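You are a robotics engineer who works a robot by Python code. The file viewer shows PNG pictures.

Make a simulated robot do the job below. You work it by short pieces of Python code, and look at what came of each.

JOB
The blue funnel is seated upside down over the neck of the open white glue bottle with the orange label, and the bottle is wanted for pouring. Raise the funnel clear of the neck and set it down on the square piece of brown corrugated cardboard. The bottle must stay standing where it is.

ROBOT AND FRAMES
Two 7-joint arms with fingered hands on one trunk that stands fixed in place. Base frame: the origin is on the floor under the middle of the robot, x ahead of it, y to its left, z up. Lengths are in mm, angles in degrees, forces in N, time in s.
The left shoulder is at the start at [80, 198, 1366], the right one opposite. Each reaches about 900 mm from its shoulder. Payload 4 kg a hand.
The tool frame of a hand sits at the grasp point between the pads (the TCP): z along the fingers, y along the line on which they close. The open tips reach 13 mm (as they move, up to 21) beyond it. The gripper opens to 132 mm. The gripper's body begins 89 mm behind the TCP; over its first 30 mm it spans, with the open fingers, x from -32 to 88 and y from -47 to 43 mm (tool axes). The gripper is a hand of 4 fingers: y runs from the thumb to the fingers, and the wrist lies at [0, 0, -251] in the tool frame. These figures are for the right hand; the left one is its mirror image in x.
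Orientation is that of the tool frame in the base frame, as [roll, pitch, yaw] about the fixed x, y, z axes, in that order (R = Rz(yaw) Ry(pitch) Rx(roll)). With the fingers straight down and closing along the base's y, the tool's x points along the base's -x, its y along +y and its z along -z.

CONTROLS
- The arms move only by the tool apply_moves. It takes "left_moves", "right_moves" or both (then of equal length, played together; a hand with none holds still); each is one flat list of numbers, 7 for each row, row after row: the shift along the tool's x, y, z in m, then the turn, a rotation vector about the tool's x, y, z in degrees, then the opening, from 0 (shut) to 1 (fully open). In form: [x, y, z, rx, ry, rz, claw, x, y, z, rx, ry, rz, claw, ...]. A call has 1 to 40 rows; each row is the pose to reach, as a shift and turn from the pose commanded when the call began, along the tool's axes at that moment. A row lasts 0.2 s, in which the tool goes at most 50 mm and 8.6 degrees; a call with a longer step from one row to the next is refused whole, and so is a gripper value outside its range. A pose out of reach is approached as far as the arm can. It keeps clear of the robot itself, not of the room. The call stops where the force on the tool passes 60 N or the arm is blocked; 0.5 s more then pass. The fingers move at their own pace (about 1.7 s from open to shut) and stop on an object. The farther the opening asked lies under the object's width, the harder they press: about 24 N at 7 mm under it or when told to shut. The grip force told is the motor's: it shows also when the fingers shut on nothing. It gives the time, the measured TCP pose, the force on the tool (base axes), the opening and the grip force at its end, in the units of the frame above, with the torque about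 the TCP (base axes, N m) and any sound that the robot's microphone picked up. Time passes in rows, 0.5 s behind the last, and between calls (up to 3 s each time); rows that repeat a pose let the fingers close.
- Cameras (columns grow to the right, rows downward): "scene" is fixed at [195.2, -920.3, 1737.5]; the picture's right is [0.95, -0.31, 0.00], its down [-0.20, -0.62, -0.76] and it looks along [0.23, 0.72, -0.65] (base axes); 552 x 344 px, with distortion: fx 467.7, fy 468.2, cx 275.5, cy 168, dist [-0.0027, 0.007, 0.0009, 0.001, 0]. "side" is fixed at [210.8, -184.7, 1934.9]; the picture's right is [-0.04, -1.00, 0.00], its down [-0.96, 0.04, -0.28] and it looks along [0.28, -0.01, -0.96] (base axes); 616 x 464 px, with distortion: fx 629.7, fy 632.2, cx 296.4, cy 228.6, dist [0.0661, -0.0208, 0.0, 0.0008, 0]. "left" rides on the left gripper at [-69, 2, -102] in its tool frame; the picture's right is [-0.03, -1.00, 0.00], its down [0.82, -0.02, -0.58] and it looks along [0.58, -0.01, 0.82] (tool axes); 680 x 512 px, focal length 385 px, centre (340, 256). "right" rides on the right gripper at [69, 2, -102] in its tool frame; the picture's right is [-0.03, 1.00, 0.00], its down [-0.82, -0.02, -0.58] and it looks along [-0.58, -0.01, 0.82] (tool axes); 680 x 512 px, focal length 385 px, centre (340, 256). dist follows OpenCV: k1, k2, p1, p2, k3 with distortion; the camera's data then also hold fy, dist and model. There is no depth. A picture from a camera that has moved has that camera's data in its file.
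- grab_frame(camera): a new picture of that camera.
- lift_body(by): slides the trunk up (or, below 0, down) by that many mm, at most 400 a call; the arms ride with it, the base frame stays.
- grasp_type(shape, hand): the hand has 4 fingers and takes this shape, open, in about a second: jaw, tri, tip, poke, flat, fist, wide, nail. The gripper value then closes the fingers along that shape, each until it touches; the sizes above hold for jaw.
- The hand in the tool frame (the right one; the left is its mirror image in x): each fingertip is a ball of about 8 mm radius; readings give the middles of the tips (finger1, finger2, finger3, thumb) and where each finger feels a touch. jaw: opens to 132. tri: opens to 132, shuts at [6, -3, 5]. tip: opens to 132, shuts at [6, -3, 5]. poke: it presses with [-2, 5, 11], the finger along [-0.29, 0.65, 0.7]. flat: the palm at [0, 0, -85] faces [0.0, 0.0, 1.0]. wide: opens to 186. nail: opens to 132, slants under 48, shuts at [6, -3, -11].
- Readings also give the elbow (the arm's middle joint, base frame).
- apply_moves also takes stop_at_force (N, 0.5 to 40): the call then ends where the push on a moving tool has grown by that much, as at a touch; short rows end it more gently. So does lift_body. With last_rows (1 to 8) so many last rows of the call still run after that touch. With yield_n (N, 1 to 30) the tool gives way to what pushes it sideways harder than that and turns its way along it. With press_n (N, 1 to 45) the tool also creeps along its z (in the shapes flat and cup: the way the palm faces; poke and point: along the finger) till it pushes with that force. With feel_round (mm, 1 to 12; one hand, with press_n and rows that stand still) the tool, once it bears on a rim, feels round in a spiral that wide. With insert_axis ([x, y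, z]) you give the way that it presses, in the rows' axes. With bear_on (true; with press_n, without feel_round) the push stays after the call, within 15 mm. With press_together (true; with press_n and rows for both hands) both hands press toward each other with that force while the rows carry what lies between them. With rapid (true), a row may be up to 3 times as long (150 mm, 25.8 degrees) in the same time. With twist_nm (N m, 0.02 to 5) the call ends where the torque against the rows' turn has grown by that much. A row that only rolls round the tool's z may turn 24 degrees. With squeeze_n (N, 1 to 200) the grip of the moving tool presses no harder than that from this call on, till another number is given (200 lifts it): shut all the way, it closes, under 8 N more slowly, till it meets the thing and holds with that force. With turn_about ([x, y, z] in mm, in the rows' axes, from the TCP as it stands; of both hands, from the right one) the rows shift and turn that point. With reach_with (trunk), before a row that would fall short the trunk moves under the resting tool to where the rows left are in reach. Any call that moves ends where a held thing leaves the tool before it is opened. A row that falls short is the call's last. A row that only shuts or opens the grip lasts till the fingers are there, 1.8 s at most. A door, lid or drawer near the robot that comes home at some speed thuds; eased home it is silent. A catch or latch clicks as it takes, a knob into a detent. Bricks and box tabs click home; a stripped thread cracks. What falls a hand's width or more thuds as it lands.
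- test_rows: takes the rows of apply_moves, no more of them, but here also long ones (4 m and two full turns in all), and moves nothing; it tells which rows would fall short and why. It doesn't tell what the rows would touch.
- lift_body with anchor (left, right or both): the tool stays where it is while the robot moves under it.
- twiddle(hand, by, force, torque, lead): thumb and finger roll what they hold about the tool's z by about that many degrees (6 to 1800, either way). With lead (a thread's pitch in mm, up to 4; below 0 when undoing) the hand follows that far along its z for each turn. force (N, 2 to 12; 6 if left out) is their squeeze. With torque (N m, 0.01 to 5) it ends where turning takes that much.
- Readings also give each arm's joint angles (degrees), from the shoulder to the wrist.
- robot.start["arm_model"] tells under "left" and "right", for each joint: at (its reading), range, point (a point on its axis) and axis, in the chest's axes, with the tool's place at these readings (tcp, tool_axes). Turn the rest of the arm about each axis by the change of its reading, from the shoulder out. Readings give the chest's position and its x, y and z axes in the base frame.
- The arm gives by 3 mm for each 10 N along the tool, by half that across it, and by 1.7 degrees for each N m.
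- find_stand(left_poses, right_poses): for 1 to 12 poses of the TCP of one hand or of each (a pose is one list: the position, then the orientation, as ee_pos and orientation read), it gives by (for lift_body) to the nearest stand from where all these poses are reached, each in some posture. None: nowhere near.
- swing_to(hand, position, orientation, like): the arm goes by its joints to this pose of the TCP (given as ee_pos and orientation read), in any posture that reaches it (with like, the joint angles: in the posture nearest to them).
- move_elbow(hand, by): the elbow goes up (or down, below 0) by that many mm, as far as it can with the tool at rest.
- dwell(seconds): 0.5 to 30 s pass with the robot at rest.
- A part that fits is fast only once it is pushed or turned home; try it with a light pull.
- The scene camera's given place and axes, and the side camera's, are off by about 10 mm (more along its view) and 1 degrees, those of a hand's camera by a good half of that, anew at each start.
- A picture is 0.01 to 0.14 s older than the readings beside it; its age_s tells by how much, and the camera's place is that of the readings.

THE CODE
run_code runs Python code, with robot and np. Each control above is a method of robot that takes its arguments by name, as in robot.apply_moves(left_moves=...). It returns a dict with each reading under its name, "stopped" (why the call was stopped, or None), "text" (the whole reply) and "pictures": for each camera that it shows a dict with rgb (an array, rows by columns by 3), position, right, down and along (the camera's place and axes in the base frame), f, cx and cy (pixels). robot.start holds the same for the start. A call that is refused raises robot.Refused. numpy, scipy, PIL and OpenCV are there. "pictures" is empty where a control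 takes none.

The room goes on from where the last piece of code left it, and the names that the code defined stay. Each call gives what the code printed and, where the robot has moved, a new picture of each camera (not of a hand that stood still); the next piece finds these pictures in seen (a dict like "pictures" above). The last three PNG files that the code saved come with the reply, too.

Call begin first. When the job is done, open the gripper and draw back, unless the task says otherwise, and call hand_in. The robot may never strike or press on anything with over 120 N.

Request:
begin()

```text
The code runs in /workdir/runs/start0.
time: 0.0
left_ee_pos: [632.8, -76.9, 1255.4]
left_orientation: [-180.0, 0.0, 180.0]
left_contact_force: [-0.3, -0.3, -0.9]
left_torque: [-0.02, -0.02, 0.0]
left_finger_gap: 131.8
left_grip_force: 0.0
left_shape: jaw
left_fingertips: [[-18.1, 74.2, 4.9], [17.8, 74.0, 5.0], [17.6, -73.8, 5.9], [-18.1, -73.9, 4.8]]
left_joint angles: [-26.1, 80.0, 24.5, 10.3, 116.0, 152.7, -127.9]
left_elbow: [365.0, 59.9, 1412.6]
right_ee_pos: [282.2, -783.8, 1101.6]
right_orientation: [-180.0, 0.1, -180.0]
right_contact_force: [-0.3, 0.4, -0.3]
right_torque: [-0.01, 0.0, -0.01]
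right_finger_gap: 131.8
right_grip_force: 0.0
right_shape: jaw
right_fingertips: [[18.2, 73.4, 4.7], [-18.2, 74.0, 4.2], [-18.0, -73.3, 4.4], [17.4, -73.9, 4.8]]
right_joint angles: [71.2, 69.0, -6.0, 51.7, 116.2, 152.4, -45.0]
right_elbow: [184.3, -503.0, 1259.7]
trunk travel left (down, up): [-775.0, 65.0]
chest position: [2.9, -2.9, 1366.2]
chest axes: [[1.0, 0.0, -0.0027], [0.0, 1.0, 0.0029], [0.0027, -0.0029, 1.0]]
at 0 s; pictures: scene, right, left, side
```

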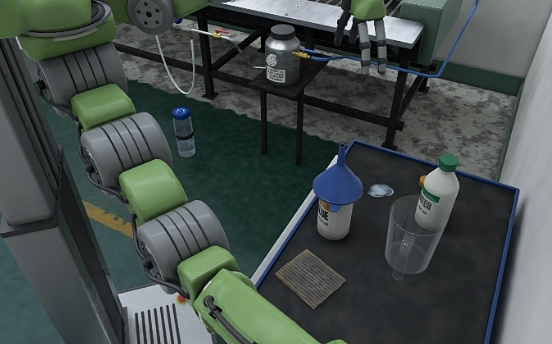

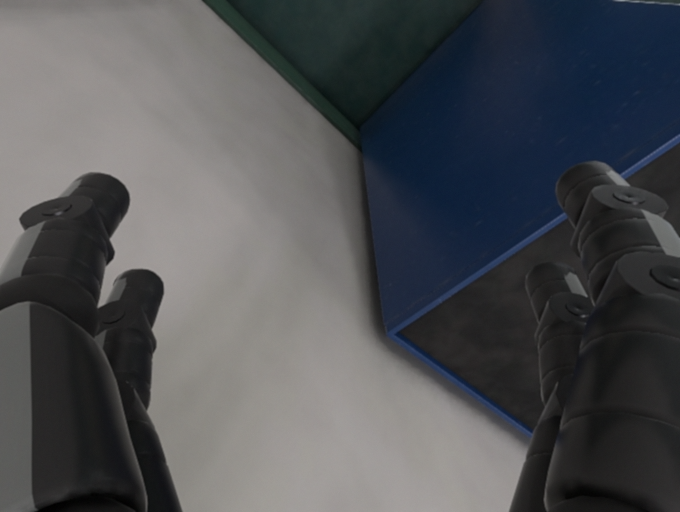

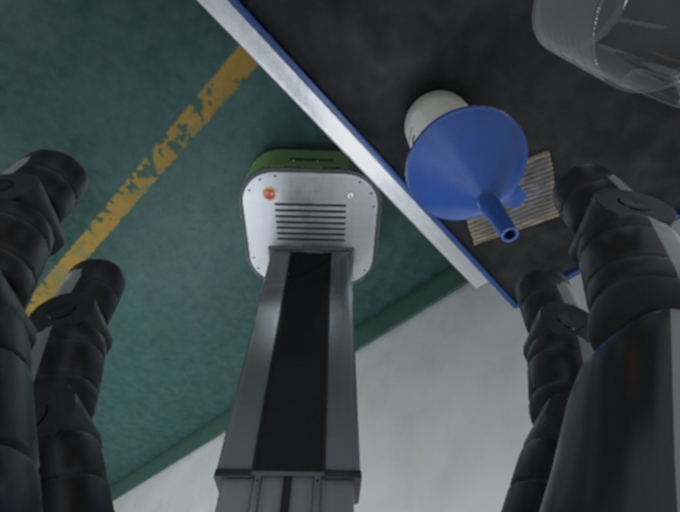

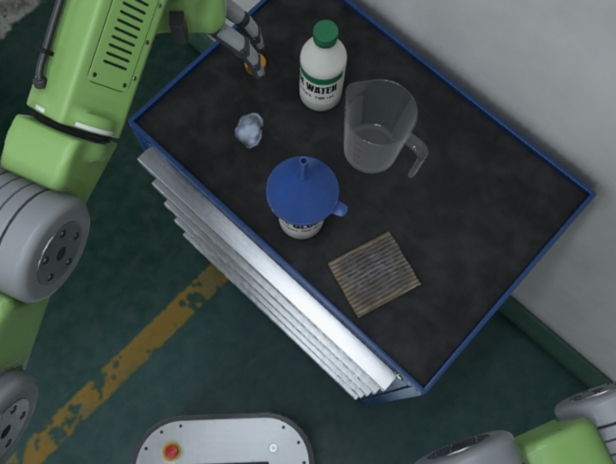

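```python
from PIL import Image
import cv2
P=robot.start['pictures']
for k,v in P.items():
    print(k,{a:(b if a!='rgb' else b.shape) for a,b in v.items()})
print(robot.start.keys())
print(robot.start['arm_model'])
def crop(p,box,s,name):
    im=Image.fromarray(p['rgb']).crop(box)
    im=im.resize((im.width*s,im.height*s),Image.LANCZOS); im.save(name)
crop(P['scene'],(260,120,480,330),5,'a.png')
crop(P['side'],(220,120,440,330),5,'b.png')
crop(P['left'],(380,70,600,280),5,'c.png')
```

```text
scene {'position': array([ 195.2, -920.3, 1737.5]), 'right': array([ 0.9506, -0.3105,  0.    ]), 'down': array([-0.2034, -0.6225, -0.7557]), 'along': array([ 0.2347,  0.7184, -0.6549]), 'f': 467.7, 'cx': 275.5, 'cy': 168.0, 'fy': 468.2, 'dist': array([-0.0027,  0.007 ,  0.0009,  0.001 ,  0.    ]), 'model': 'radial', 'age_s': 0.089, 'rgb': (344, 552, 3)}
right {'position': array([ 211.3, -781.6, 1203.9]), 'right': array([0.0267, 0.9997, 0.0014]), 'down': array([ 0.816 , -0.0226,  0.5776]), 'along': array([ 0.5774, -0.0143, -0.8164]), 'f': 385.4, 'cx': 340.0, 'cy': 256.0, 'age_s': 0.015, 'rgb': (512, 680, 3)}
left {'position': array([ 703.4,  -73. , 1356.1]), 'right': array([ 0.0252, -0.9997, -0.    ]), 'down': array([-0.8153, -0.0206,  0.5786]), 'along': array([-0.5785, -0.0146, -0.8156]), 'f': 385.4, 'cx': 340.0, 'cy': 256.0, 'age_s': 0.045, 'rgb': (512, 680, 3)}
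side {'position': array([ 210.8, -184.7, 1934.9]), 'right': array([-0.037 , -0.9993,  0.    ]), 'down': array([-0.9586,  0.0355, -0.2824]), 'along': array([ 0.2822, -0.0105, -0.9593]), 'f': 629.7, 'cx': 296.4, 'cy': 228.6, 'fy': 632.2, 'dist': array([ 0.0661, -0.0208,  0.    ,  0.0008,  0.    ]), 'model': 'radial', 'age_s': 0.035, 'rgb': (464, 616, 3)}
dict_keys(['stopped', 'text', 'time', 'left_ee_pos', 'left_orientation', 'left_contact_force', 'left_torque', 'left_finger_gap', 'left_grip_force', 'left_shape', 'left_fingertips', 'left_joint angles', 'left_elbow', 'right_ee_pos', 'right_orientation', 'right_contact_force', 'right_torque', 'right_finger_gap', 'right_grip_force', 'right_shape', 'right_fingertips', 'right_joint angles', 'right_elbow', 'trunk travel left (down, up)', 'chest position', 'chest axes', 'pictures', 'arm_model'])
{'left': {'at': [-26.12, 79.97, 24.49, 10.27, 115.99, 152.69, -127.93], 'range': [[-107.0, 107.0], [-66.0, 124.0], [-26.0, 95.0], [2.0, 147.0], [-164.0, 164.0], [-164.0, 164.0], [-172.0, 172.0]], 'point': [[76.1, 201.8, 99.8], [76.4, 201.5, -0.2], [224.9, 128.6, -28.9], [362.7, 61.2, 48.5], [455.8, 15.6, 57.0], [624.8, -67.1, 144.5], [625.1, -67.5, 74.5]], 'axis': [[-0.0027, 0.0029, 1.0], [-0.4402, -0.8979, 0.0014], [-0.4402, -0.8979, 0.0014], [-0.4402, -0.8979, 0.0014], [-0.8144, 0.3986, -0.4217], [-0.5346, 0.6855, 0.4943], [-0.0044, 0.0052, 1.0]], 'slides': [False, False, False, False, False, False, False], 'tcp': [625.9, -68.5, -106.8], 'tool_axes': [[-1.0, -0.0002, -0.0044], [-0.0001, 1.0, -0.0052], [0.0044, -0.0052, -1.0]]}, 'right': {'at': [71.22, 68.96, -5.99, 51.71, 116.24, 152.45, -45.03], 'range': [[-107.0, 107.0], [-66.0, 124.0], [-26.0, 95.0], [2.0, 147.0], [-164.0, 164.0], [-164.0, 164.0], [-172.0, 172.0]], 'point': [[76.1, -193.3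, 101.0], [76.4, -193.6, 0.9], [127.0, -342.1, -58.8], [180.5, -499.4, -102.4], [213.9, -597.6, -94.0], [274.4, -775.8, -6.7], [274.8, -776.2, -76.7]], 'axis': [[0.0027, -0.0029, -1.0], [-0.9468, -0.3219, -0.0016], [-0.9468, -0.3219, -0.0016], [-0.9468, -0.3219, -0.0016], [0.2914, -0.8591, 0.4209], [0.6145, -0.6156, -0.4935], [0.0056, -0.0054, -1.0]], 'slides': [False, False, False, False, False, False, False], 'tcp': [275.8, -777.2, -258.0], 'tool_axes': [[-1.0, 0.0005, -0.0056], [0.0005, 1.0, -0.0054], [0.0056, -0.0054, -1.0]]}}
at 0 s; pictures: a.png, b.png, c.png
```

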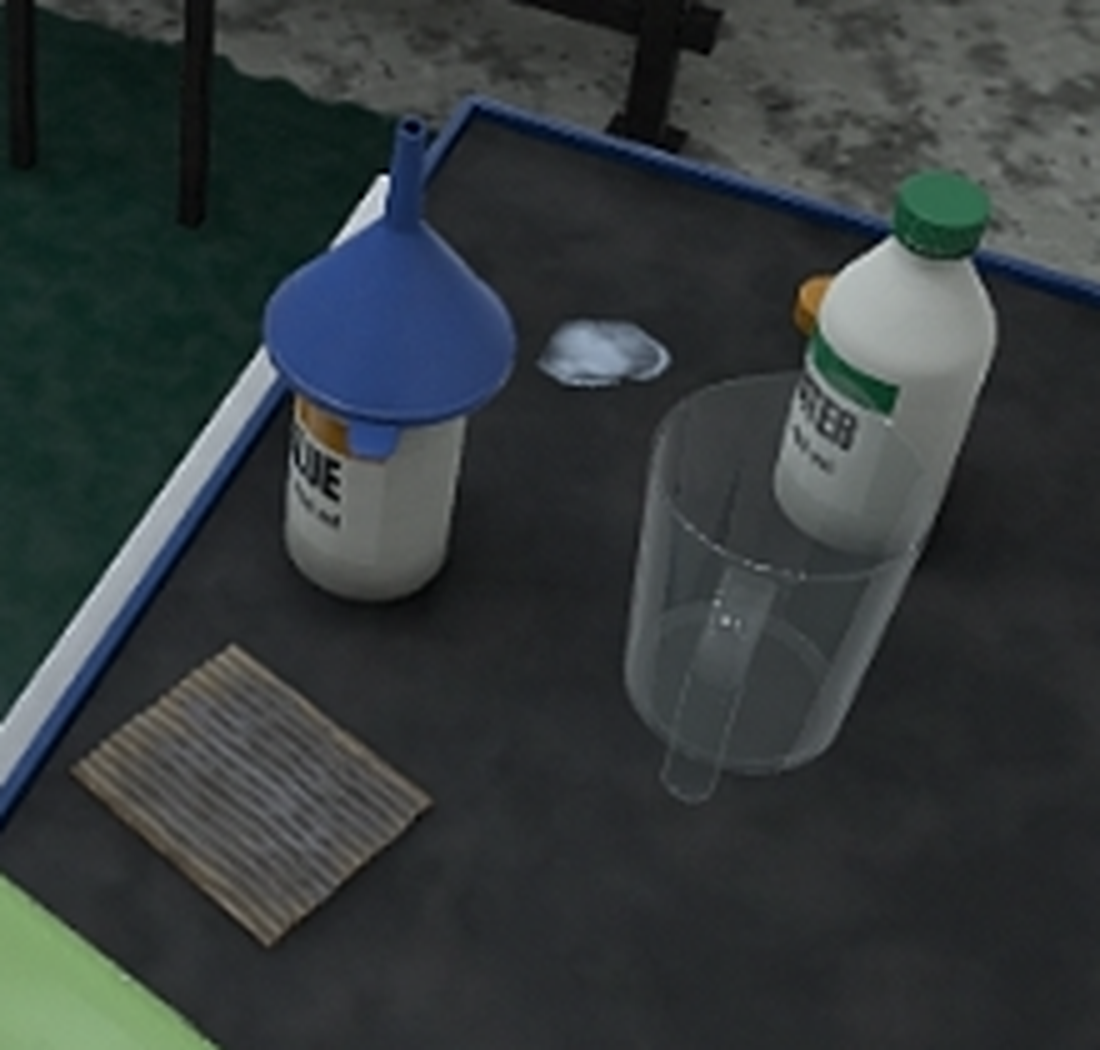

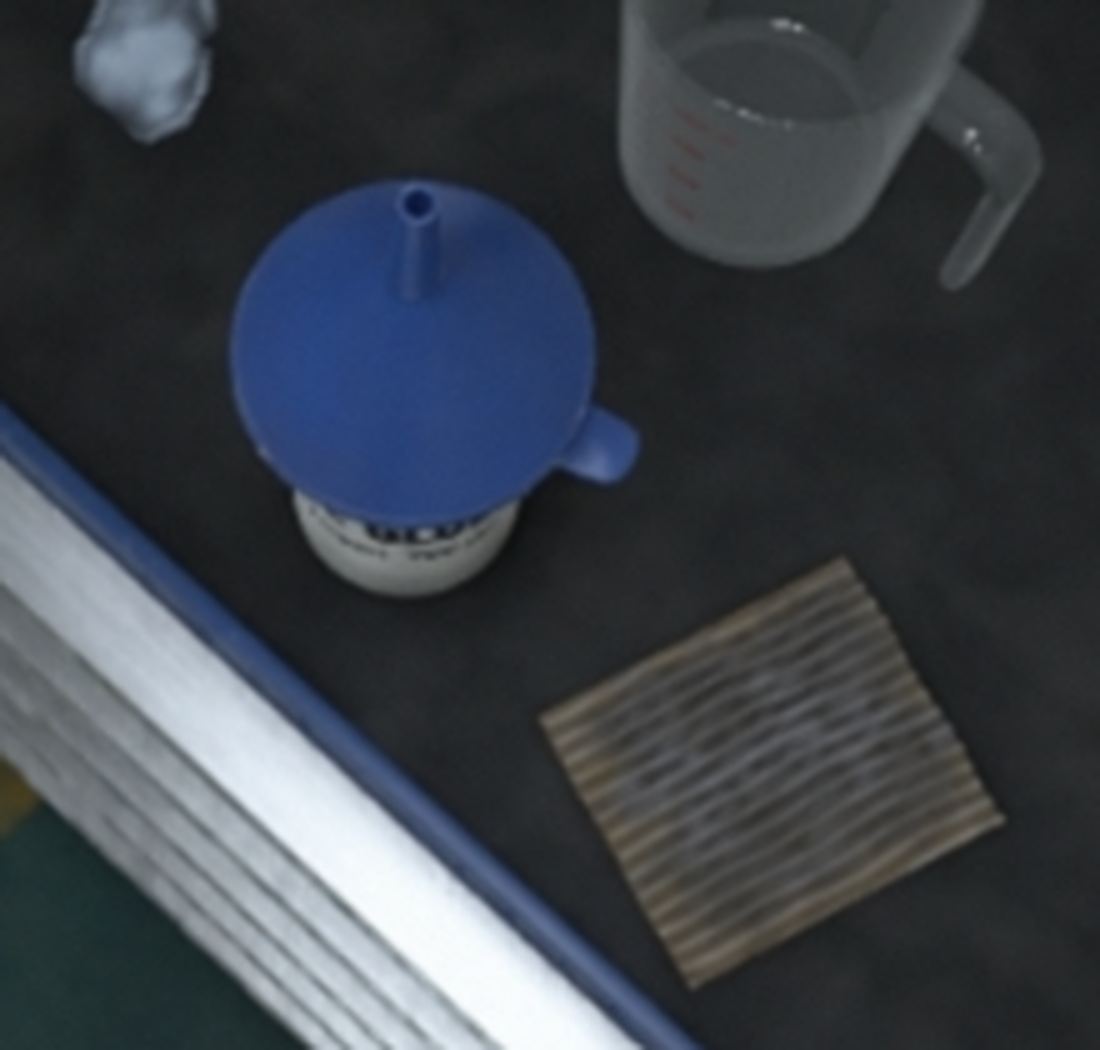

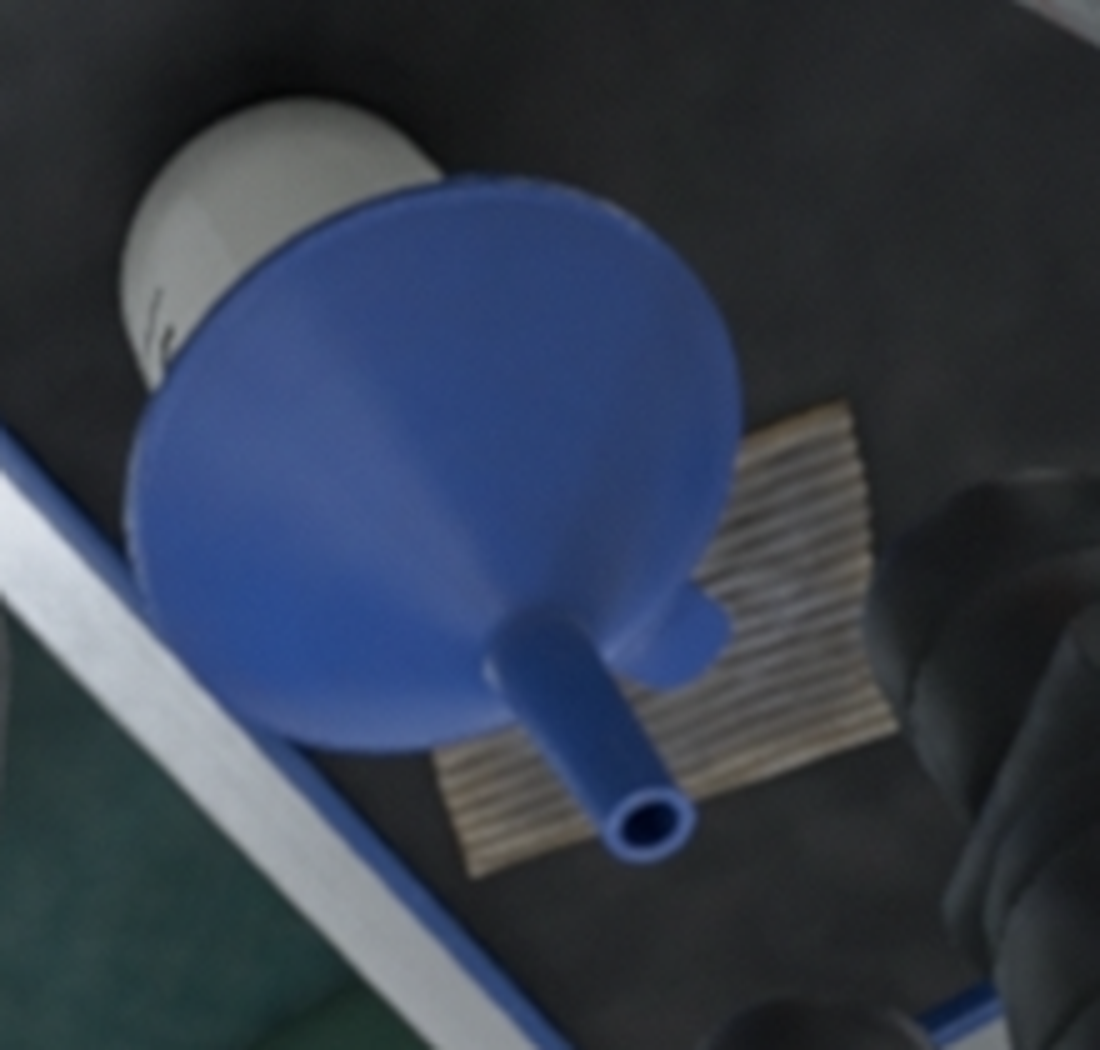

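```python
from scipy.spatial.transform import Rotation as Rot
def K(p): return np.array([[p['f'],0,p['cx']],[0,p.get('fy',p['f']),p['cy']],[0,0,1.]])
def ray(p,uv):
    d=p.get('dist',np.zeros(5))
    n=cv2.undistortPoints(np.array([[uv]],float),K(p),np.array(d,float))[0,0]
    v=n[0]*np.array(p['right'])+n[1]*np.array(p['down'])+np.array(p['along'])
    return np.array(p['position'],float),v/np.linalg.norm(v)
def proj(p,X):
    X=np.atleast_2d(X).astype(float)-p['position']
    C=np.stack([X@p['right'],X@p['down'],X@p['along']],1)
    return cv2.projectPoints(C,np.zeros(3),np.zeros(3),K(p),np.array(p.get('dist',np.zeros(5)),float))[0][:,0]
def tri(obs):
    A=np.zeros((3,3));b=np.zeros(3);R=[ray(p,uv) for p,uv in obs]
    for o,v in R:
        M=np.eye(3)-np.outer(v,v);A+=M;b+=M@o
    X=np.linalg.solve(A,b)
    return X.round(1),[round(float(np.linalg.norm(np.cross(X-o,v))),1) for o,v in R]
def onz(p,uv,z):
    o,v=ray(p,uv);return o+v*(z-o[2])/v[2]
sc=lambda x,y:(P['scene'],(260+x/5-.5,120+y/5-.5))
sd=lambda x,y:(P['side'],(220+x/5-.5,120+y/5-.5))
lf=lambda x,y:(P['left'],(380+x/5-.5,70+y/5-.5))
print('tip',tri([sc(412,127),sd(418,203),lf(648,823)]))
print('spout base',tri([sc(403,222),sd(415,290),lf(540,645)]))
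print('tab',tri([sc(370,450),sd(628,460),lf(705,660)]))
print('c1',tri([sc(234,644),sd(542,718)]))
print('c2',tri([sc(433,802),sd(843,557),lf(846,402)]))
print('c3',tri([sc(270,946),sd(1004,821)]))
print('c4',tri([sc(71,770),sd(694,989),lf(474,878)]))
print('rim centre',tri([sc(390,335),sd(413,350),lf(435,465)]))
print('watercap',tri([sc(943,197),(P['side'],(326,31))]))
```

```text
tip (array([ 561.6, -206.8, 1114.5]), [16.1, 9.4, 8.3])
spout base (array([ 560.9, -207. , 1058.9]), [18.1, 13.1, 6.3])
tab (array([ 524.7, -272.7,  991.1]), [15.9, 10.6, 6.6])
c1 (array([ 478.4, -251.7,  849.4]), [13.3, 13.3])
c2 (array([ 530.5, -362.2,  849. ]), [14.8, 10.2, 5.1])
c3 (array([ 434.7, -410.9,  850. ]), [12.4, 12.4])
c4 (array([ 378.2, -296.2,  853.7]), [15.8, 11.0, 6.5])
rim centre (array([ 564.6, -206.5,  989.3]), [15.0, 10.7, 5.7])
watercap (array([ 816.5, -257.4, 1044.3]), [12.7, 12.7])
at 0 s; pictures: none, as the robot has not moved
```

```python
last=robot.start
def pose(r,h='left'):
    return np.array(r[h+'_ee_pos'],float),Rot.from_euler('xyz',r[h+'_orientation'],degrees=True)
def show(r,h='left'):
    print('t',r['time'],'stopped',r['stopped'],'pos',r[h+'_ee_pos'],'ori',r[h+'_orientation'],'F',r[h+'_contact_force'],'T',r[h+'_torque'],'gap',r[h+'_finger_gap'],'grip',r[h+'_grip_force'])
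    print('   tips',r[h+'_fingertips'],'elbow',r[h+'_elbow'],'q',r[h+'_joint angles'])
    for k in r:
        if 'touch' in k or 'sound' in k: print('  ',k,r[k])
pics={}
for shp in ['tri','tip']:
    r=robot.grasp_type(shape=shp,hand='left');print(shp);show(r)
    for c in [0.4,0.1]:
        r=robot.apply_moves(left_moves=[0,0,0,0,0,0,c]*3);show(r)
    pics[shp]=r['pictures']['left'] if 'left' in r['pictures'] else robot.grab_frame(camera='left')['pictures']['left']
    Image.fromarray(pics[shp]['rgb']).save(shp+'.png')
last=r
print(r['text'])
```

```text
tri
t 0.9 stopped None pos [632.9, -76.9, 1255.8] ori [179.9, 0.0, 180.0] F [-0.4, 0.1, 0.8] T [-0.01, 0.01, 0.03] gap 131.8 grip 0.1
   tips [[-18.1, 74.2, 4.9], [17.8, 74.0, 5.0], [17.6, -73.8, 5.9], [-18.1, -73.9, 4.8]] elbow [365.7, 55.6, 1411.5] q [-26.1, 80.4, 24.0, 10.2, 116.0, 152.6, -127.9]
t 3.5 stopped None pos [632.9, -76.9, 1255.8] ori [179.9, 0.0, 180.0] F [0.0, -1.2, -0.8] T [0.02, -0.01, 0.01] gap 52.8 grip 0.0
   tips [[-18.4, 34.0, 5.1], [17.7, 34.3, 5.5], [18.0, -34.1, 5.6], [-18.4, -34.2, 4.9]] elbow [365.7, 55.6, 1411.5] q [-26.1, 80.4, 24.0, 10.2, 116.0, 152.6, -127.9]
t 5.4 stopped None pos [632.9, -76.9, 1255.8] ori [179.9, 0.0, 180.0] F [0.0, -0.7, -0.5] T [-0.03, -0.02, -0.02] gap 13.5 grip 0.0
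   tips [[-17.9, 15.2, 4.8], [18.5, 14.2, 5.2], [18.2, -13.9, 4.8], [-18.3, -15.8, 5.3]] elbow [365.7, 55.6, 1411.5] q [-26.1, 80.4, 24.0, 10.2, 116.0, 152.6, -127.9]
tip
t 6.3 stopped None pos [632.9, -76.9, 1255.9] ori [179.9, 0.0, 180.0] F [0.1, -0.1, -0.4] T [0.0, 0.01, -0.01] gap 122.9 grip 0.0
   tips [[-18.0, 73.2, 6.2], [17.1, 72.4, 6.6], [18.4, -72.0, 5.7], [-18.1, -72.5, 5.9]] elbow [365.7, 55.6, 1411.5] q [-26.1, 80.4, 24.0, 10.2, 116.0, 152.7, -127.9]
t 8.7 stopped None pos [632.9, -76.9, 1255.8] ori [179.9, 0.0, 180.0] F [-0.2, 0.8, 0.0] T [-0.01, -0.01, 0.01] gap 52.2 grip 0.0
   tips [[-18.3, 34.7, 4.8], [18.7, 34.4, 5.3], [18.2, -33.7, 4.8], [-18.7, -33.7, 5.9]] elbow [365.7, 55.6, 1411.5] q [-26.1, 80.4, 24.0, 10.2, 116.0, 152.6, -127.9]
t 10.4 stopped None pos [632.9, -77.0, 1255.8] ori [179.9, 0.0, 180.0] F [-1.2, -1.0, 0.3] T [0.02, 0.0, 0.0] gap 12.3 grip 0.1
   tips [[-18.0, 14.3, 5.1], [18.7, 14.6, 5.6], [18.4, -14.6, 4.6], [-18.4, -14.2, 5.2]] elbow [365.7, 55.6, 1411.5] q [-26.1, 80.4, 24.0, 10.2, 116.0, 152.6, -127.9]
time: 10.4
left_ee_pos: [632.9, -77.0, 1255.8]
left_orientation: [179.9, 0.0, 180.0]
left_contact_force: [-1.2, -1.0, 0.3]
left_mean force: [-0.12, 0.0, 0.1]
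left_torque: [0.02, 0.0, 0.0]
left_finger_gap: 12.3
left_grip_force: 0.1
left_shape: tip
left_fingertips: [[-18.0, 14.3, 5.1], [18.7, 14.6, 5.6], [18.4, -14.6, 4.6], [-18.4, -14.2, 5.2]]
left_joint angles: [-26.1, 80.4, 24.0, 10.2, 116.0, 152.6, -127.9]
left_elbow: [365.7, 55.6, 1411.5]
right_ee_pos: [282.3, -783.7, 1101.4]
right_orientation: [179.9, 0.1, -180.0]
right_contact_force: [0.5, -0.1, 0.8]
right_mean force: [-0.05, -0.16, -0.09]
right_torque: [-0.02, -0.01, 0.01]
right_finger_gap: 131.8
right_grip_force: 0.1
right_shape: jaw
right_fingertips: [[18.2, 73.4, 4.7], [-18.2, 74.0, 4.2], [-18.0, -73.3, 4.4], [17.4, -73.9, 4.8]]
right_joint angles: [71.2, 69.0, -6.1, 51.6, 116.3, 152.4, -45.0]
right_elbow: [184.3, -503.0, 1259.7]
left joints allow a turn about the tool's z of: [50.0, -310.0]
trunk travel left (down, up): [-775.0, 65.0]
chest position: [2.9, -2.9, 1366.2]
chest axes: [[1.0, 0.0, -0.0027], [0.0, 1.0, 0.0029], [0.0027, -0.0029, 1.0]]
at 10 s; pictures: scene, left, side, tri.png, tip.png
```

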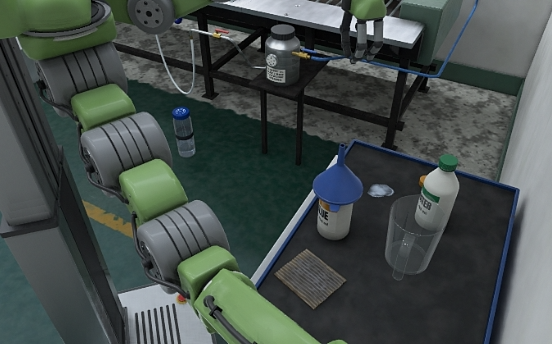

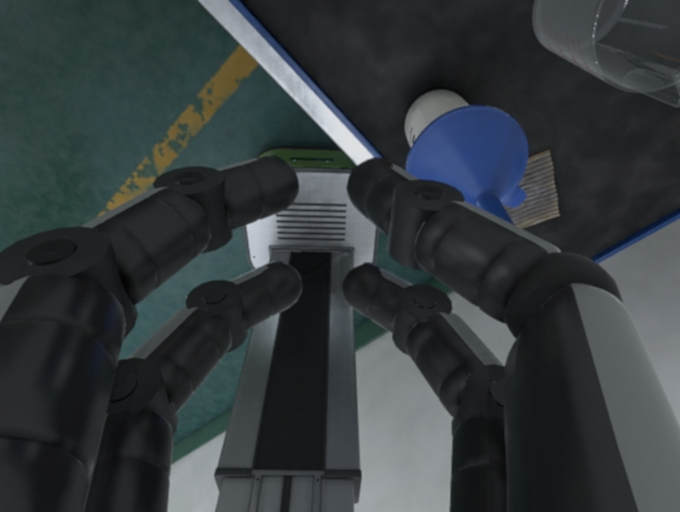

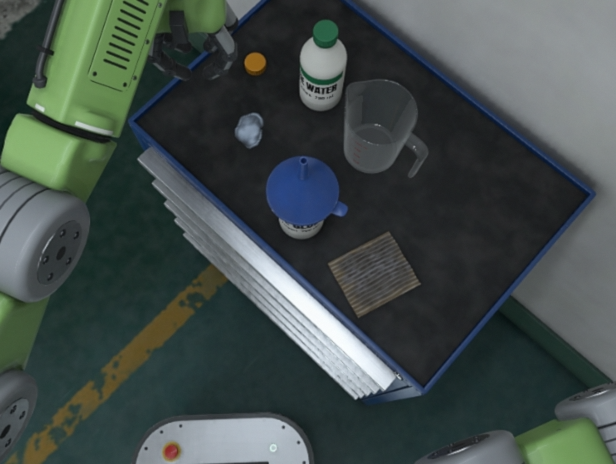

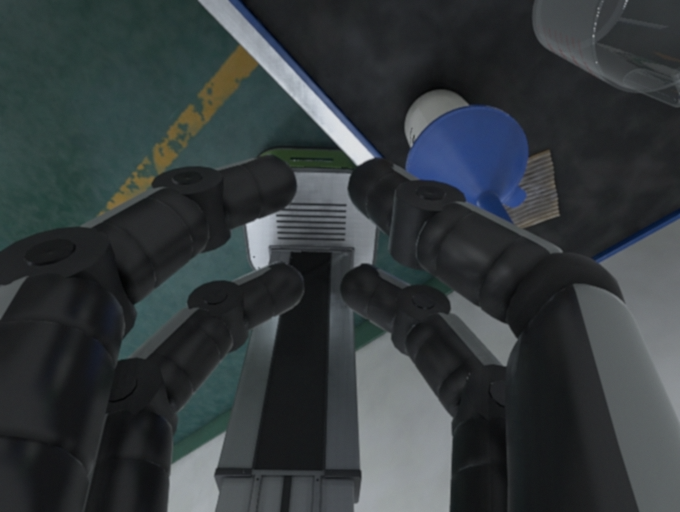

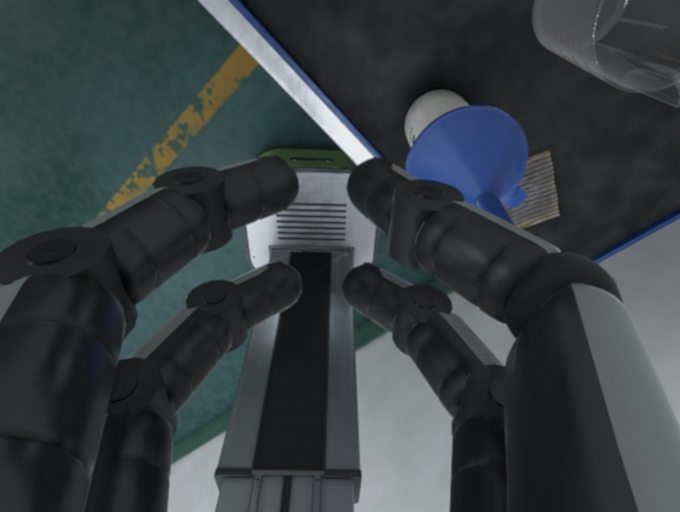

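```python
DOWN=Rot.from_euler('xyz',[180,0,180],degrees=True)
def yawR(a): return Rot.from_euler('z',a,degrees=True)*DOWN
def rows_to(p,R,claw,step=20,astep=5,hold=0,h='left'):
    p0,R0=pose(last,h)
    d=R0.inv().apply(np.array(p,float)-p0); rv=(R0.inv()*R).as_rotvec(degrees=True)
    n=int(max(1,np.ceil(np.linalg.norm(d)/step),np.ceil(np.linalg.norm(rv)/astep)))
    rows=[]
    for i in list(range(1,n+1))+[n]*hold:
        s=i/n; rows+=list(d*s/1000)+list(rv*s)+[claw]
    return [float(x) for x in rows]
def go(p,R,claw,step=20,astep=5,hold=1,**kw):
    global last
    last=robot.apply_moves(left_moves=rows_to(p,R,claw,step,astep,hold),**kw); show(last); return last
def grab(c='left'):
    return robot.grab_frame(camera=c)['pictures'][c]
views=[]
def snap(name=None):
    global last
    p=grab('left'); views.append((p,pose(last)))
    if name: Image.fromarray(p['rgb']).save(name)
    return p
last=robot.grasp_type(shape='jaw',hand='left')
for tgt,a in [((545,-207,1220),0),((455,-330,1200),0),((455,-330,950),0),((545,-207,1090),0),((560,-280,1220),-40),((560,-280,1220),40)]:
    print(tgt,a,robot.test_rows(left_moves=rows_to(tgt,yawR(a),1,step=40,astep=8))['text'])
```

```text
(545, -207, 1220) 0 every row is in reach
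left fingertips at the last pose, as now bent (base frame): [[560.0, -131.0, 1214.0], [524.0, -130.0, 1214.0], [524.0, -278.0, 1214.0], [560.0, -278.0, 1214.0]]
(455, -330, 1200) 0 every row is in reach
left fingertips at the last pose, as now bent (base frame): [[470.0, -254.0, 1194.0], [434.0, -253.0, 1194.0], [434.0, -401.0, 1194.0], [470.0, -401.0, 1194.0]]
(455, -330, 950) 0 left hand would fall short: row 11 (row 11: the arm is stretched; short by 40.0 mm and 0.0 degrees; the last pose is in reach with the trunk moved by -100.0 mm; with reach_with the robot looks for a place from which the rows are in reach)
left fingertips at the last pose, as now bent (base frame): [[470.0, -255.0, 944.0], [434.0, -254.0, 944.0], [434.0, -402.0, 944.0], [470.0, -402.0, 944.0]]
(545, -207, 1090) 0 every row is in reach
left fingertips at the last pose, as now bent (base frame): [[560.0, -131.0, 1084.0], [524.0, -130.0, 1084.0], [524.0, -278.0, 1084.0], [560.0, -278.0, 1084.0]]
(560, -280, 1220) -40 left hand would fall short: row 4, 5, 6 (row 4: the arm is stretched; short by 25.0 mm and 4.0 degrees; no clear posture reaches the last pose from here; it does with the tool turned by [-19.0, -23.0, 0.0] degrees about the base axes; with reach_with the robot looks for a place from which the rows are in reach)
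left fingertips at the last pose, as now bent (base frame): [[618.0, -233.0, 1214.0], [591.0, -209.0, 1214.0], [496.0, -322.0, 1214.0], [523.0, -345.0, 1214.0]]
(560, -280, 1220) 40 left hand would fall short: row 4, 5, 6 (row 4: the arm is stretched; short by 24.0 mm and 4.0 degrees; no clear posture reaches the last pose from here; it does with the tool turned by [-23.0, -19.0, 0.0] degrees about the base axes; with reach_with the robot looks for a place from which the rows are in reach)
left fingertips at the last pose, as now bent (base frame): [[524.0, -210.0, 1214.0], [496.0, -232.0, 1214.0], [591.0, -345.0, 1214.0], [618.0, -322.0, 1214.0]]
at 11 s; pictures: scene, left, side
```

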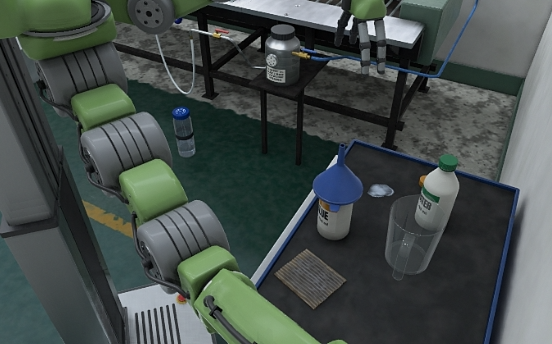

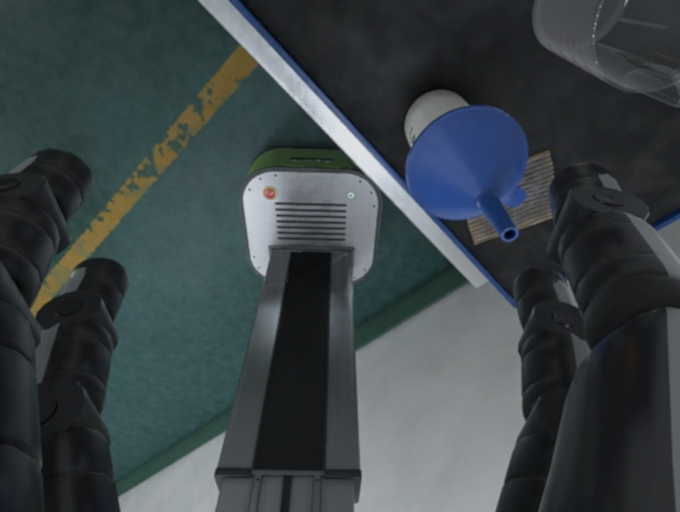

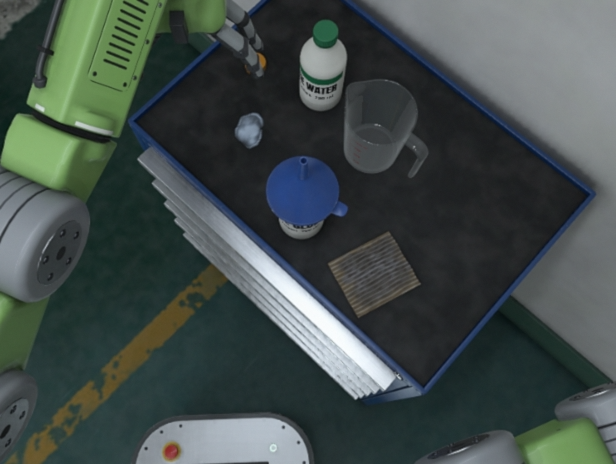

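```python
O=[180,0,180]
poses=[[545,-207,1090]+O,[545,-207,1200]+O,[437,-330,1200]+O,[437,-330,940]+O]
print(robot.find_stand(left_poses=poses)['text'])
print(robot.find_stand(right_poses=poses)['text'])
snap()
go((600,-150,1230),DOWN,1); snap('a.png')
go((545,-207,1220),DOWN,1); snap('b.png')
```

```text
by: None
by: None
t 12.9 stopped None pos [599.1, -148.9, 1230.1] ori [179.9, 0.0, 180.0] F [-0.8, -0.4, 0.3] T [0.0, -0.03, 0.01] gap 131.4 grip 0.0
   tips [[-18.1, 74.2, 5.1], [17.6, 73.7, 6.2], [18.7, -73.8, 5.4], [-18.4, -74.1, 5.0]] elbow [349.7, 15.9, 1391.2] q [-33.5, 78.0, 20.1, 16.1, 116.8, 151.7, -119.7]
t 15.3 stopped None pos [542.6, -203.8, 1219.5] ori [179.9, 0.0, 180.0] F [0.0, 0.4, -0.2] T [-0.04, -0.01, 0.02] gap 131.4 grip 0.1
   tips [[-18.1, 74.2, 5.1], [17.6, 73.7, 6.2], [18.7, -73.8, 5.4], [-18.4, -74.1, 5.0]] elbow [320.3, -11.6, 1370.1] q [-41.0, 70.2, 29.4, 16.2, 113.2, 155.9, -115.9]
at 15 s; pictures: scene, left, side, a.png, b.png
```

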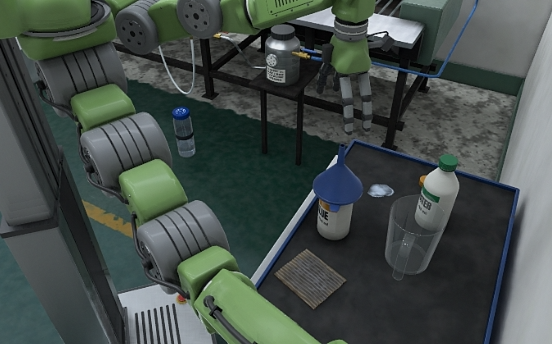

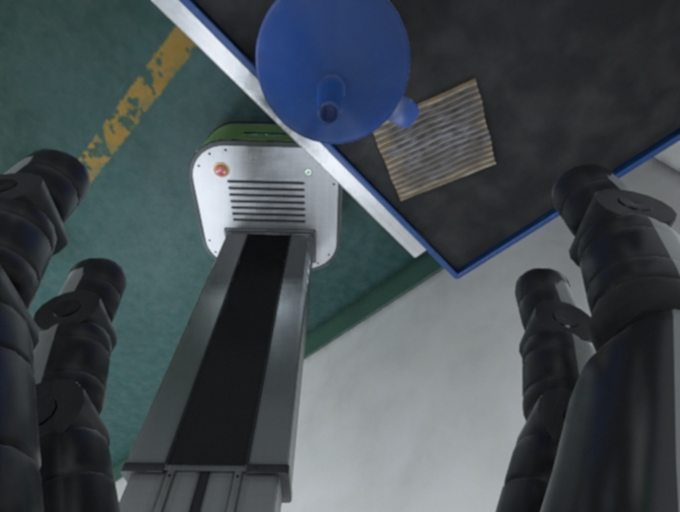

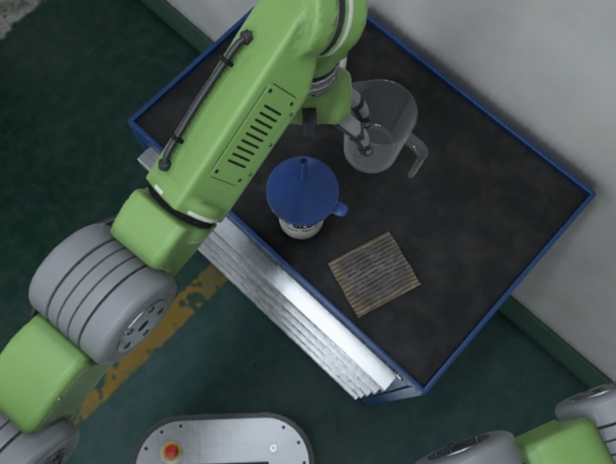

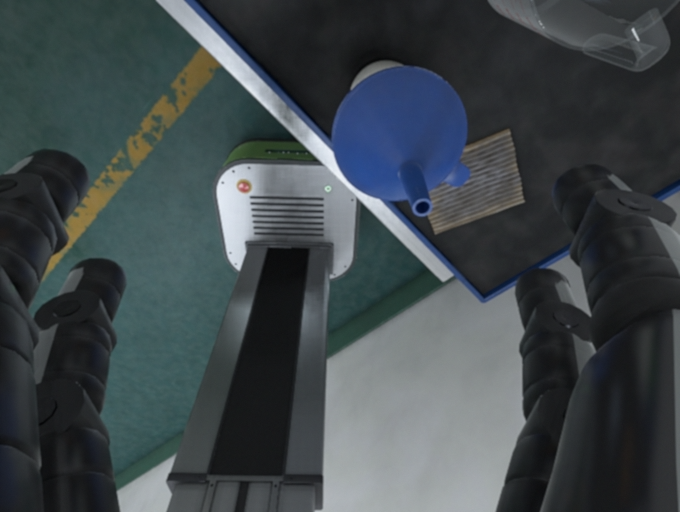

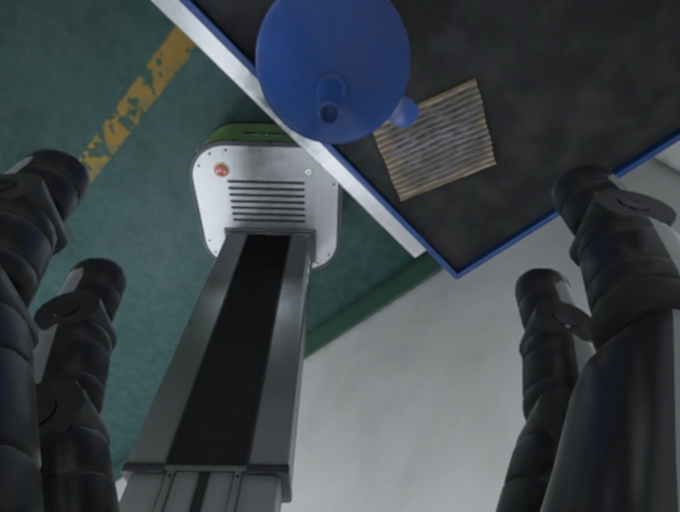

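```python
for p in poses+[[437,-330,1150]+O,[437,-330,1050]+O,[545,-207,1170]+O]:
    print(p[:3],'L',robot.find_stand(left_poses=[p])['text'],'R',robot.find_stand(right_poses=[p])['text'])
def tiles(items,name,half=25,s=8):
    ims=[]
    for p,(u,v) in items:
        u=int(round(u));v=int(round(v))
        im=Image.fromarray(p['rgb']).crop((u-half,v-half,u+half,v+half)).resize((2*half*s,2*half*s),Image.BICUBIC)
        ims.append(np.array(im))
    Image.fromarray(np.hstack(ims)).save(name)
tiles([(views[0][0],(510,235)),(views[1][0],(422,207)),(views[2][0],(329,112))],'a.png')
X,e=tri([(views[0][0],(509.3,234.2)),(views[1][0],(421.7,206.8)),(views[2][0],(329,112))]);print(X,e)
print('c2',tri([(views[0][0],(549,150)),(views[1][0],(510,128.5)),(views[2][0],(476,78.5))]))
print('c4',tri([(views[0][0],(474.3,245)),(views[1][0],(436,234.5)),(views[2][0],(401,201))]))
print('c3',tri([(views[1][0],(524.5,202)),(views[2][0],(496,163.5))]))
for p,(t,R) in views: print(R.inv().apply(p['position']-t),R.inv().apply(p['along']))
```

```text
[545, -207, 1090] L by: 0.0 R by: None
[545, -207, 1200] L by: None R by: None
[437, -330, 1200] L by: None R by: None
[437, -330, 940] L by: None R by: 0.0
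[437, -330, 1150] L by: None R by: None
[437, -330, 1050] L by: None R by: 0.0
[545, -207, 1170] L by: None R by: None
[ 558.8 -198.9 1120.1] [0.7, 0.9, 1.1]
c2 (array([ 528.6, -357.1,  854.1]), [1.3, 0.7, 1.5])
c4 (array([ 374.6, -291.5,  855. ]), [1.0, 0.5, 1.5])
c3 (array([ 430.7, -405.2,  854.7]), [1.4, 1.4])
[ -70.7           3.8755744  -100.59338906] [ 0.5795     -0.01512225  0.81487485]
[ -71.1           3.47644767 -101.09408643] [ 0.579      -0.01302277  0.81517851]
[-7.00000000e+01  7.61037844e-02 -1.00900021e+02] [ 0.5776     -0.01682451  0.81617188]
at 15 s; pictures: scene, side, a.png
```

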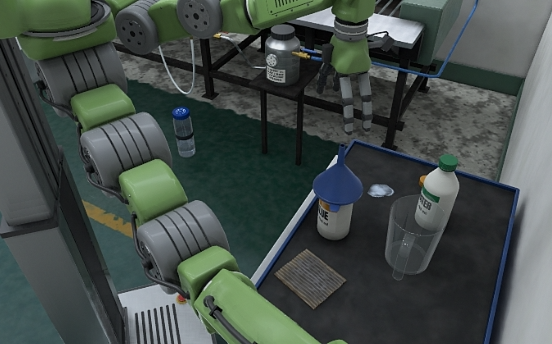

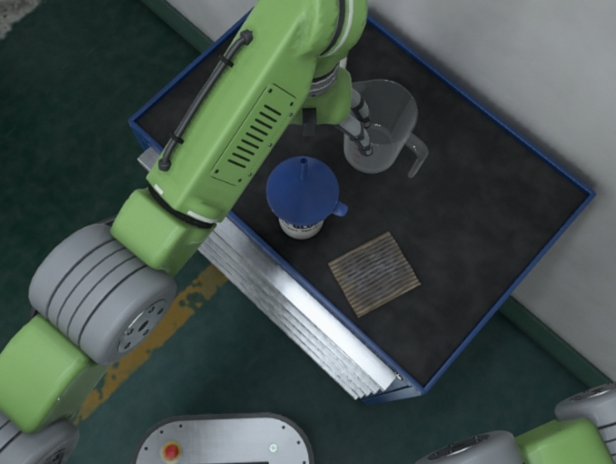

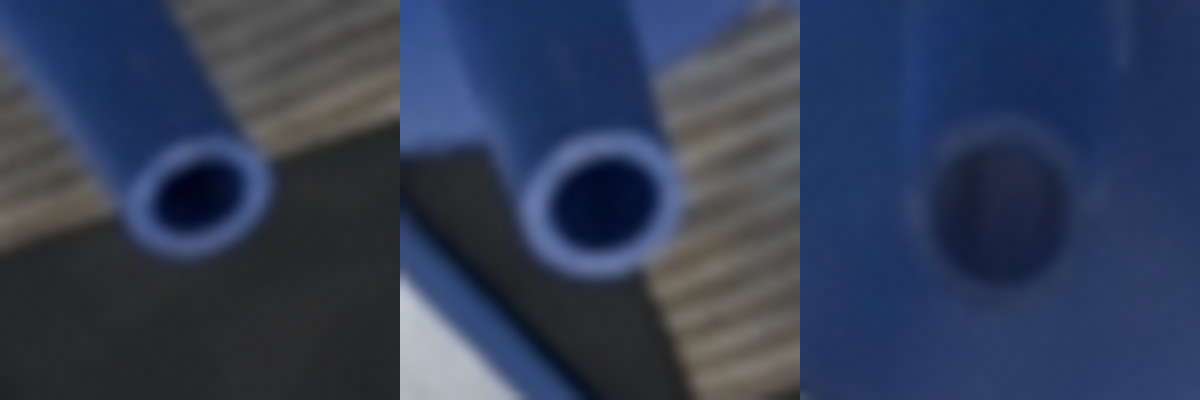

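```python
last=robot.dwell(seconds=0.5);show(last)
r=robot.grab_frame(camera='left');print(r['text']);print({k:v for k,v in r['pictures']['left'].items() if k!='rgb'})
for tgt in [(541,-199,1100),(541,-199,1190),(435,-325,1190),(435,-325,1100),(435,-325,1050),(435,-325,1000)]:
    print(tgt,robot.test_rows(left_moves=rows_to(tgt,DOWN,1,step=20,astep=8))['text'])
```

```text
t 15.8 stopped None pos [542.8, -203.4, 1219.7] ori [179.9, 0.0, 180.0] F [1.0, 0.0, -0.6] T [-0.02, -0.02, -0.03] gap 131.4 grip 0.0
   tips [[-18.1, 74.2, 5.1], [17.6, 73.7, 6.2], [18.7, -73.8, 5.4], [-18.4, -74.1, 5.0]] elbow [319.9, -9.7, 1370.2] q [-40.9, 70.1, 29.6, 16.1, 113.1, 155.9, -116.0]
taken
{'position': array([ 612.8, -203.6, 1320.5]), 'right': array([ 2.660e-02, -9.997e-01, -6.000e-04]), 'down': array([-0.8157, -0.022 ,  0.578 ]), 'along': array([-0.5779, -0.015 , -0.816 ]), 'f': 385.4, 'cx': 340.0, 'cy': 256.0, 'age_s': 0.046}
(541, -199, 1100) every row is in reach
left fingertips at the last pose, as now bent (base frame): [[559.0, -127.0, 1095.0], [523.0, -127.0, 1094.0], [523.0, -275.0, 1094.0], [559.0, -275.0, 1095.0]]
(541, -199, 1190) every row is in reach
left fingertips at the last pose, as now bent (base frame): [[559.0, -127.0, 1185.0], [523.0, -127.0, 1184.0], [523.0, -275.0, 1184.0], [559.0, -275.0, 1185.0]]
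(435, -325, 1190) every row is in reach
left fingertips at the last pose, as now bent (base frame): [[453.0, -253.0, 1185.0], [417.0, -253.0, 1184.0], [417.0, -401.0, 1185.0], [453.0, -401.0, 1186.0]]
(435, -325, 1100) every row is in reach
left fingertips at the last pose, as now bent (base frame): [[453.0, -253.0, 1095.0], [417.0, -253.0, 1094.0], [417.0, -401.0, 1095.0], [453.0, -401.0, 1096.0]]
(435, -325, 1050) every row is in reach
left fingertips at the last pose, as now bent (base frame): [[453.0, -254.0, 1045.0], [417.0, -254.0, 1044.0], [417.0, -402.0, 1045.0], [453.0, -402.0, 1046.0]]
(435, -325, 1000) every row is in reach
left fingertips at the last pose, as now bent (base frame): [[453.0, -254.0, 995.0], [417.0, -254.0, 994.0], [417.0, -402.0, 995.0], [453.0, -402.0, 996.0]]
at 16 s; pictures: scene, side
```

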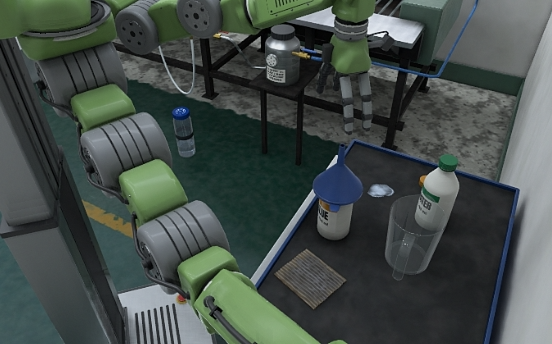

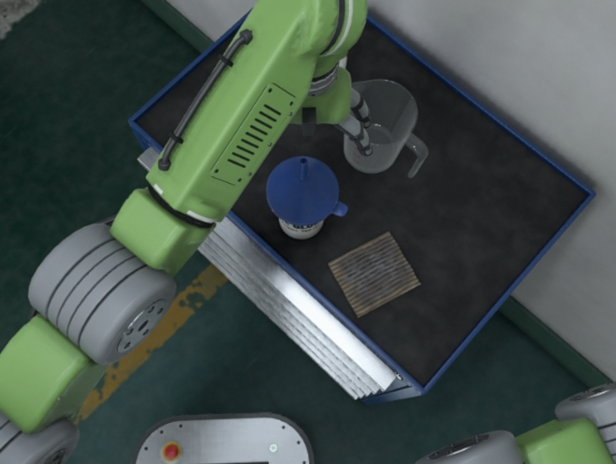

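```python
go((541,-199,1175),DOWN,0.35,step=15,hold=3)
last=robot.dwell(seconds=0.5);show(last)
p=snap()
def toolcam():
    return dict(position=np.array([-69,2,-102.]),right=np.array([-0.0262,-0.9997,0]),down=np.array([0.8157,-0.0214,-0.578]),along=np.array([0.5779,-0.0151,0.816]),f=385.4,cx=340.,cy=256.)
TC=toolcam()
def overlay(p,tips,name,box=(160,60,500,340),s=3,cam=None,extra=[]):
    cam=cam or TC
    im=np.array(Image.fromarray(p['rgb']).crop(box).resize(((box[2]-box[0])*s,(box[3]-box[1])*s),Image.BICUBIC))
    im=(255*(im/255.)**0.6).astype(np.uint8)
    for t in tips:
        t=np.array(t,float); v=t-cam['position']; d=np.linalg.norm(v); v/=d
        a=np.cross(v,[0,1,0]);a/=np.linalg.norm(a);b=np.cross(v,a)
        pts=[t+8*(np.cos(x)*a+np.sin(x)*b) for x in np.linspace(0,2*np.pi,24,endpoint=False)]+[t]
        for u in proj(cam,np.array(pts)):
            cv2.circle(im,(int((u[0]+.5-box[0])*s),int((u[1]+.5-box[1])*s)),2,(255,0,0),-1)
    for u in extra: cv2.circle(im,(int((u[0]+.5-box[0])*s),int((u[1]+.5-box[1])*s)),2,(0,255,0),-1)
    Image.fromarray(im).save(name)
overlay(p,last['left_fingertips'],'a.png',extra=proj(p,X))
t,R=pose(last);print(R.inv().apply(p['position']-t),p['position'])
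```

```text
t 17.4 stopped None pos [541.1, -200.3, 1175.6] ori [-179.8, 0.1, -179.9] F [0.4, 0.1, -0.6] T [-0.01, 0.05, 0.02] gap 54.2 grip 8.8
   tips [[-18.0, 33.3, 5.8], [18.0, 32.7, 4.7], [18.3, -32.1, 4.8], [-18.0, -37.8, 5.8]] elbow [317.1, -6.5, 1331.4] q [-40.7, 60.6, 34.0, 20.2, 116.1, 152.7, -113.3]
t 17.9 stopped None pos [541.0, -200.3, 1175.5] ori [-179.8, 0.1, -179.9] F [-0.4, 0.5, 0.2] T [0.05, 0.01, -0.05] gap 44.5 grip 0.0
   tips [[-18.3, 29.8, 4.9], [19.1, 30.6, 4.8], [17.5, -29.3, 5.3], [-18.1, -31.2, 4.4]] elbow [317.1, -6.5, 1331.4] q [-40.7, 60.6, 34.0, 20.2, 116.1, 152.7, -113.4]
[ -69.47990678    2.02794461 -100.58657959] [ 610.3 -197.8 1276.2]
at 18 s; pictures: scene, left, side, a.png
```

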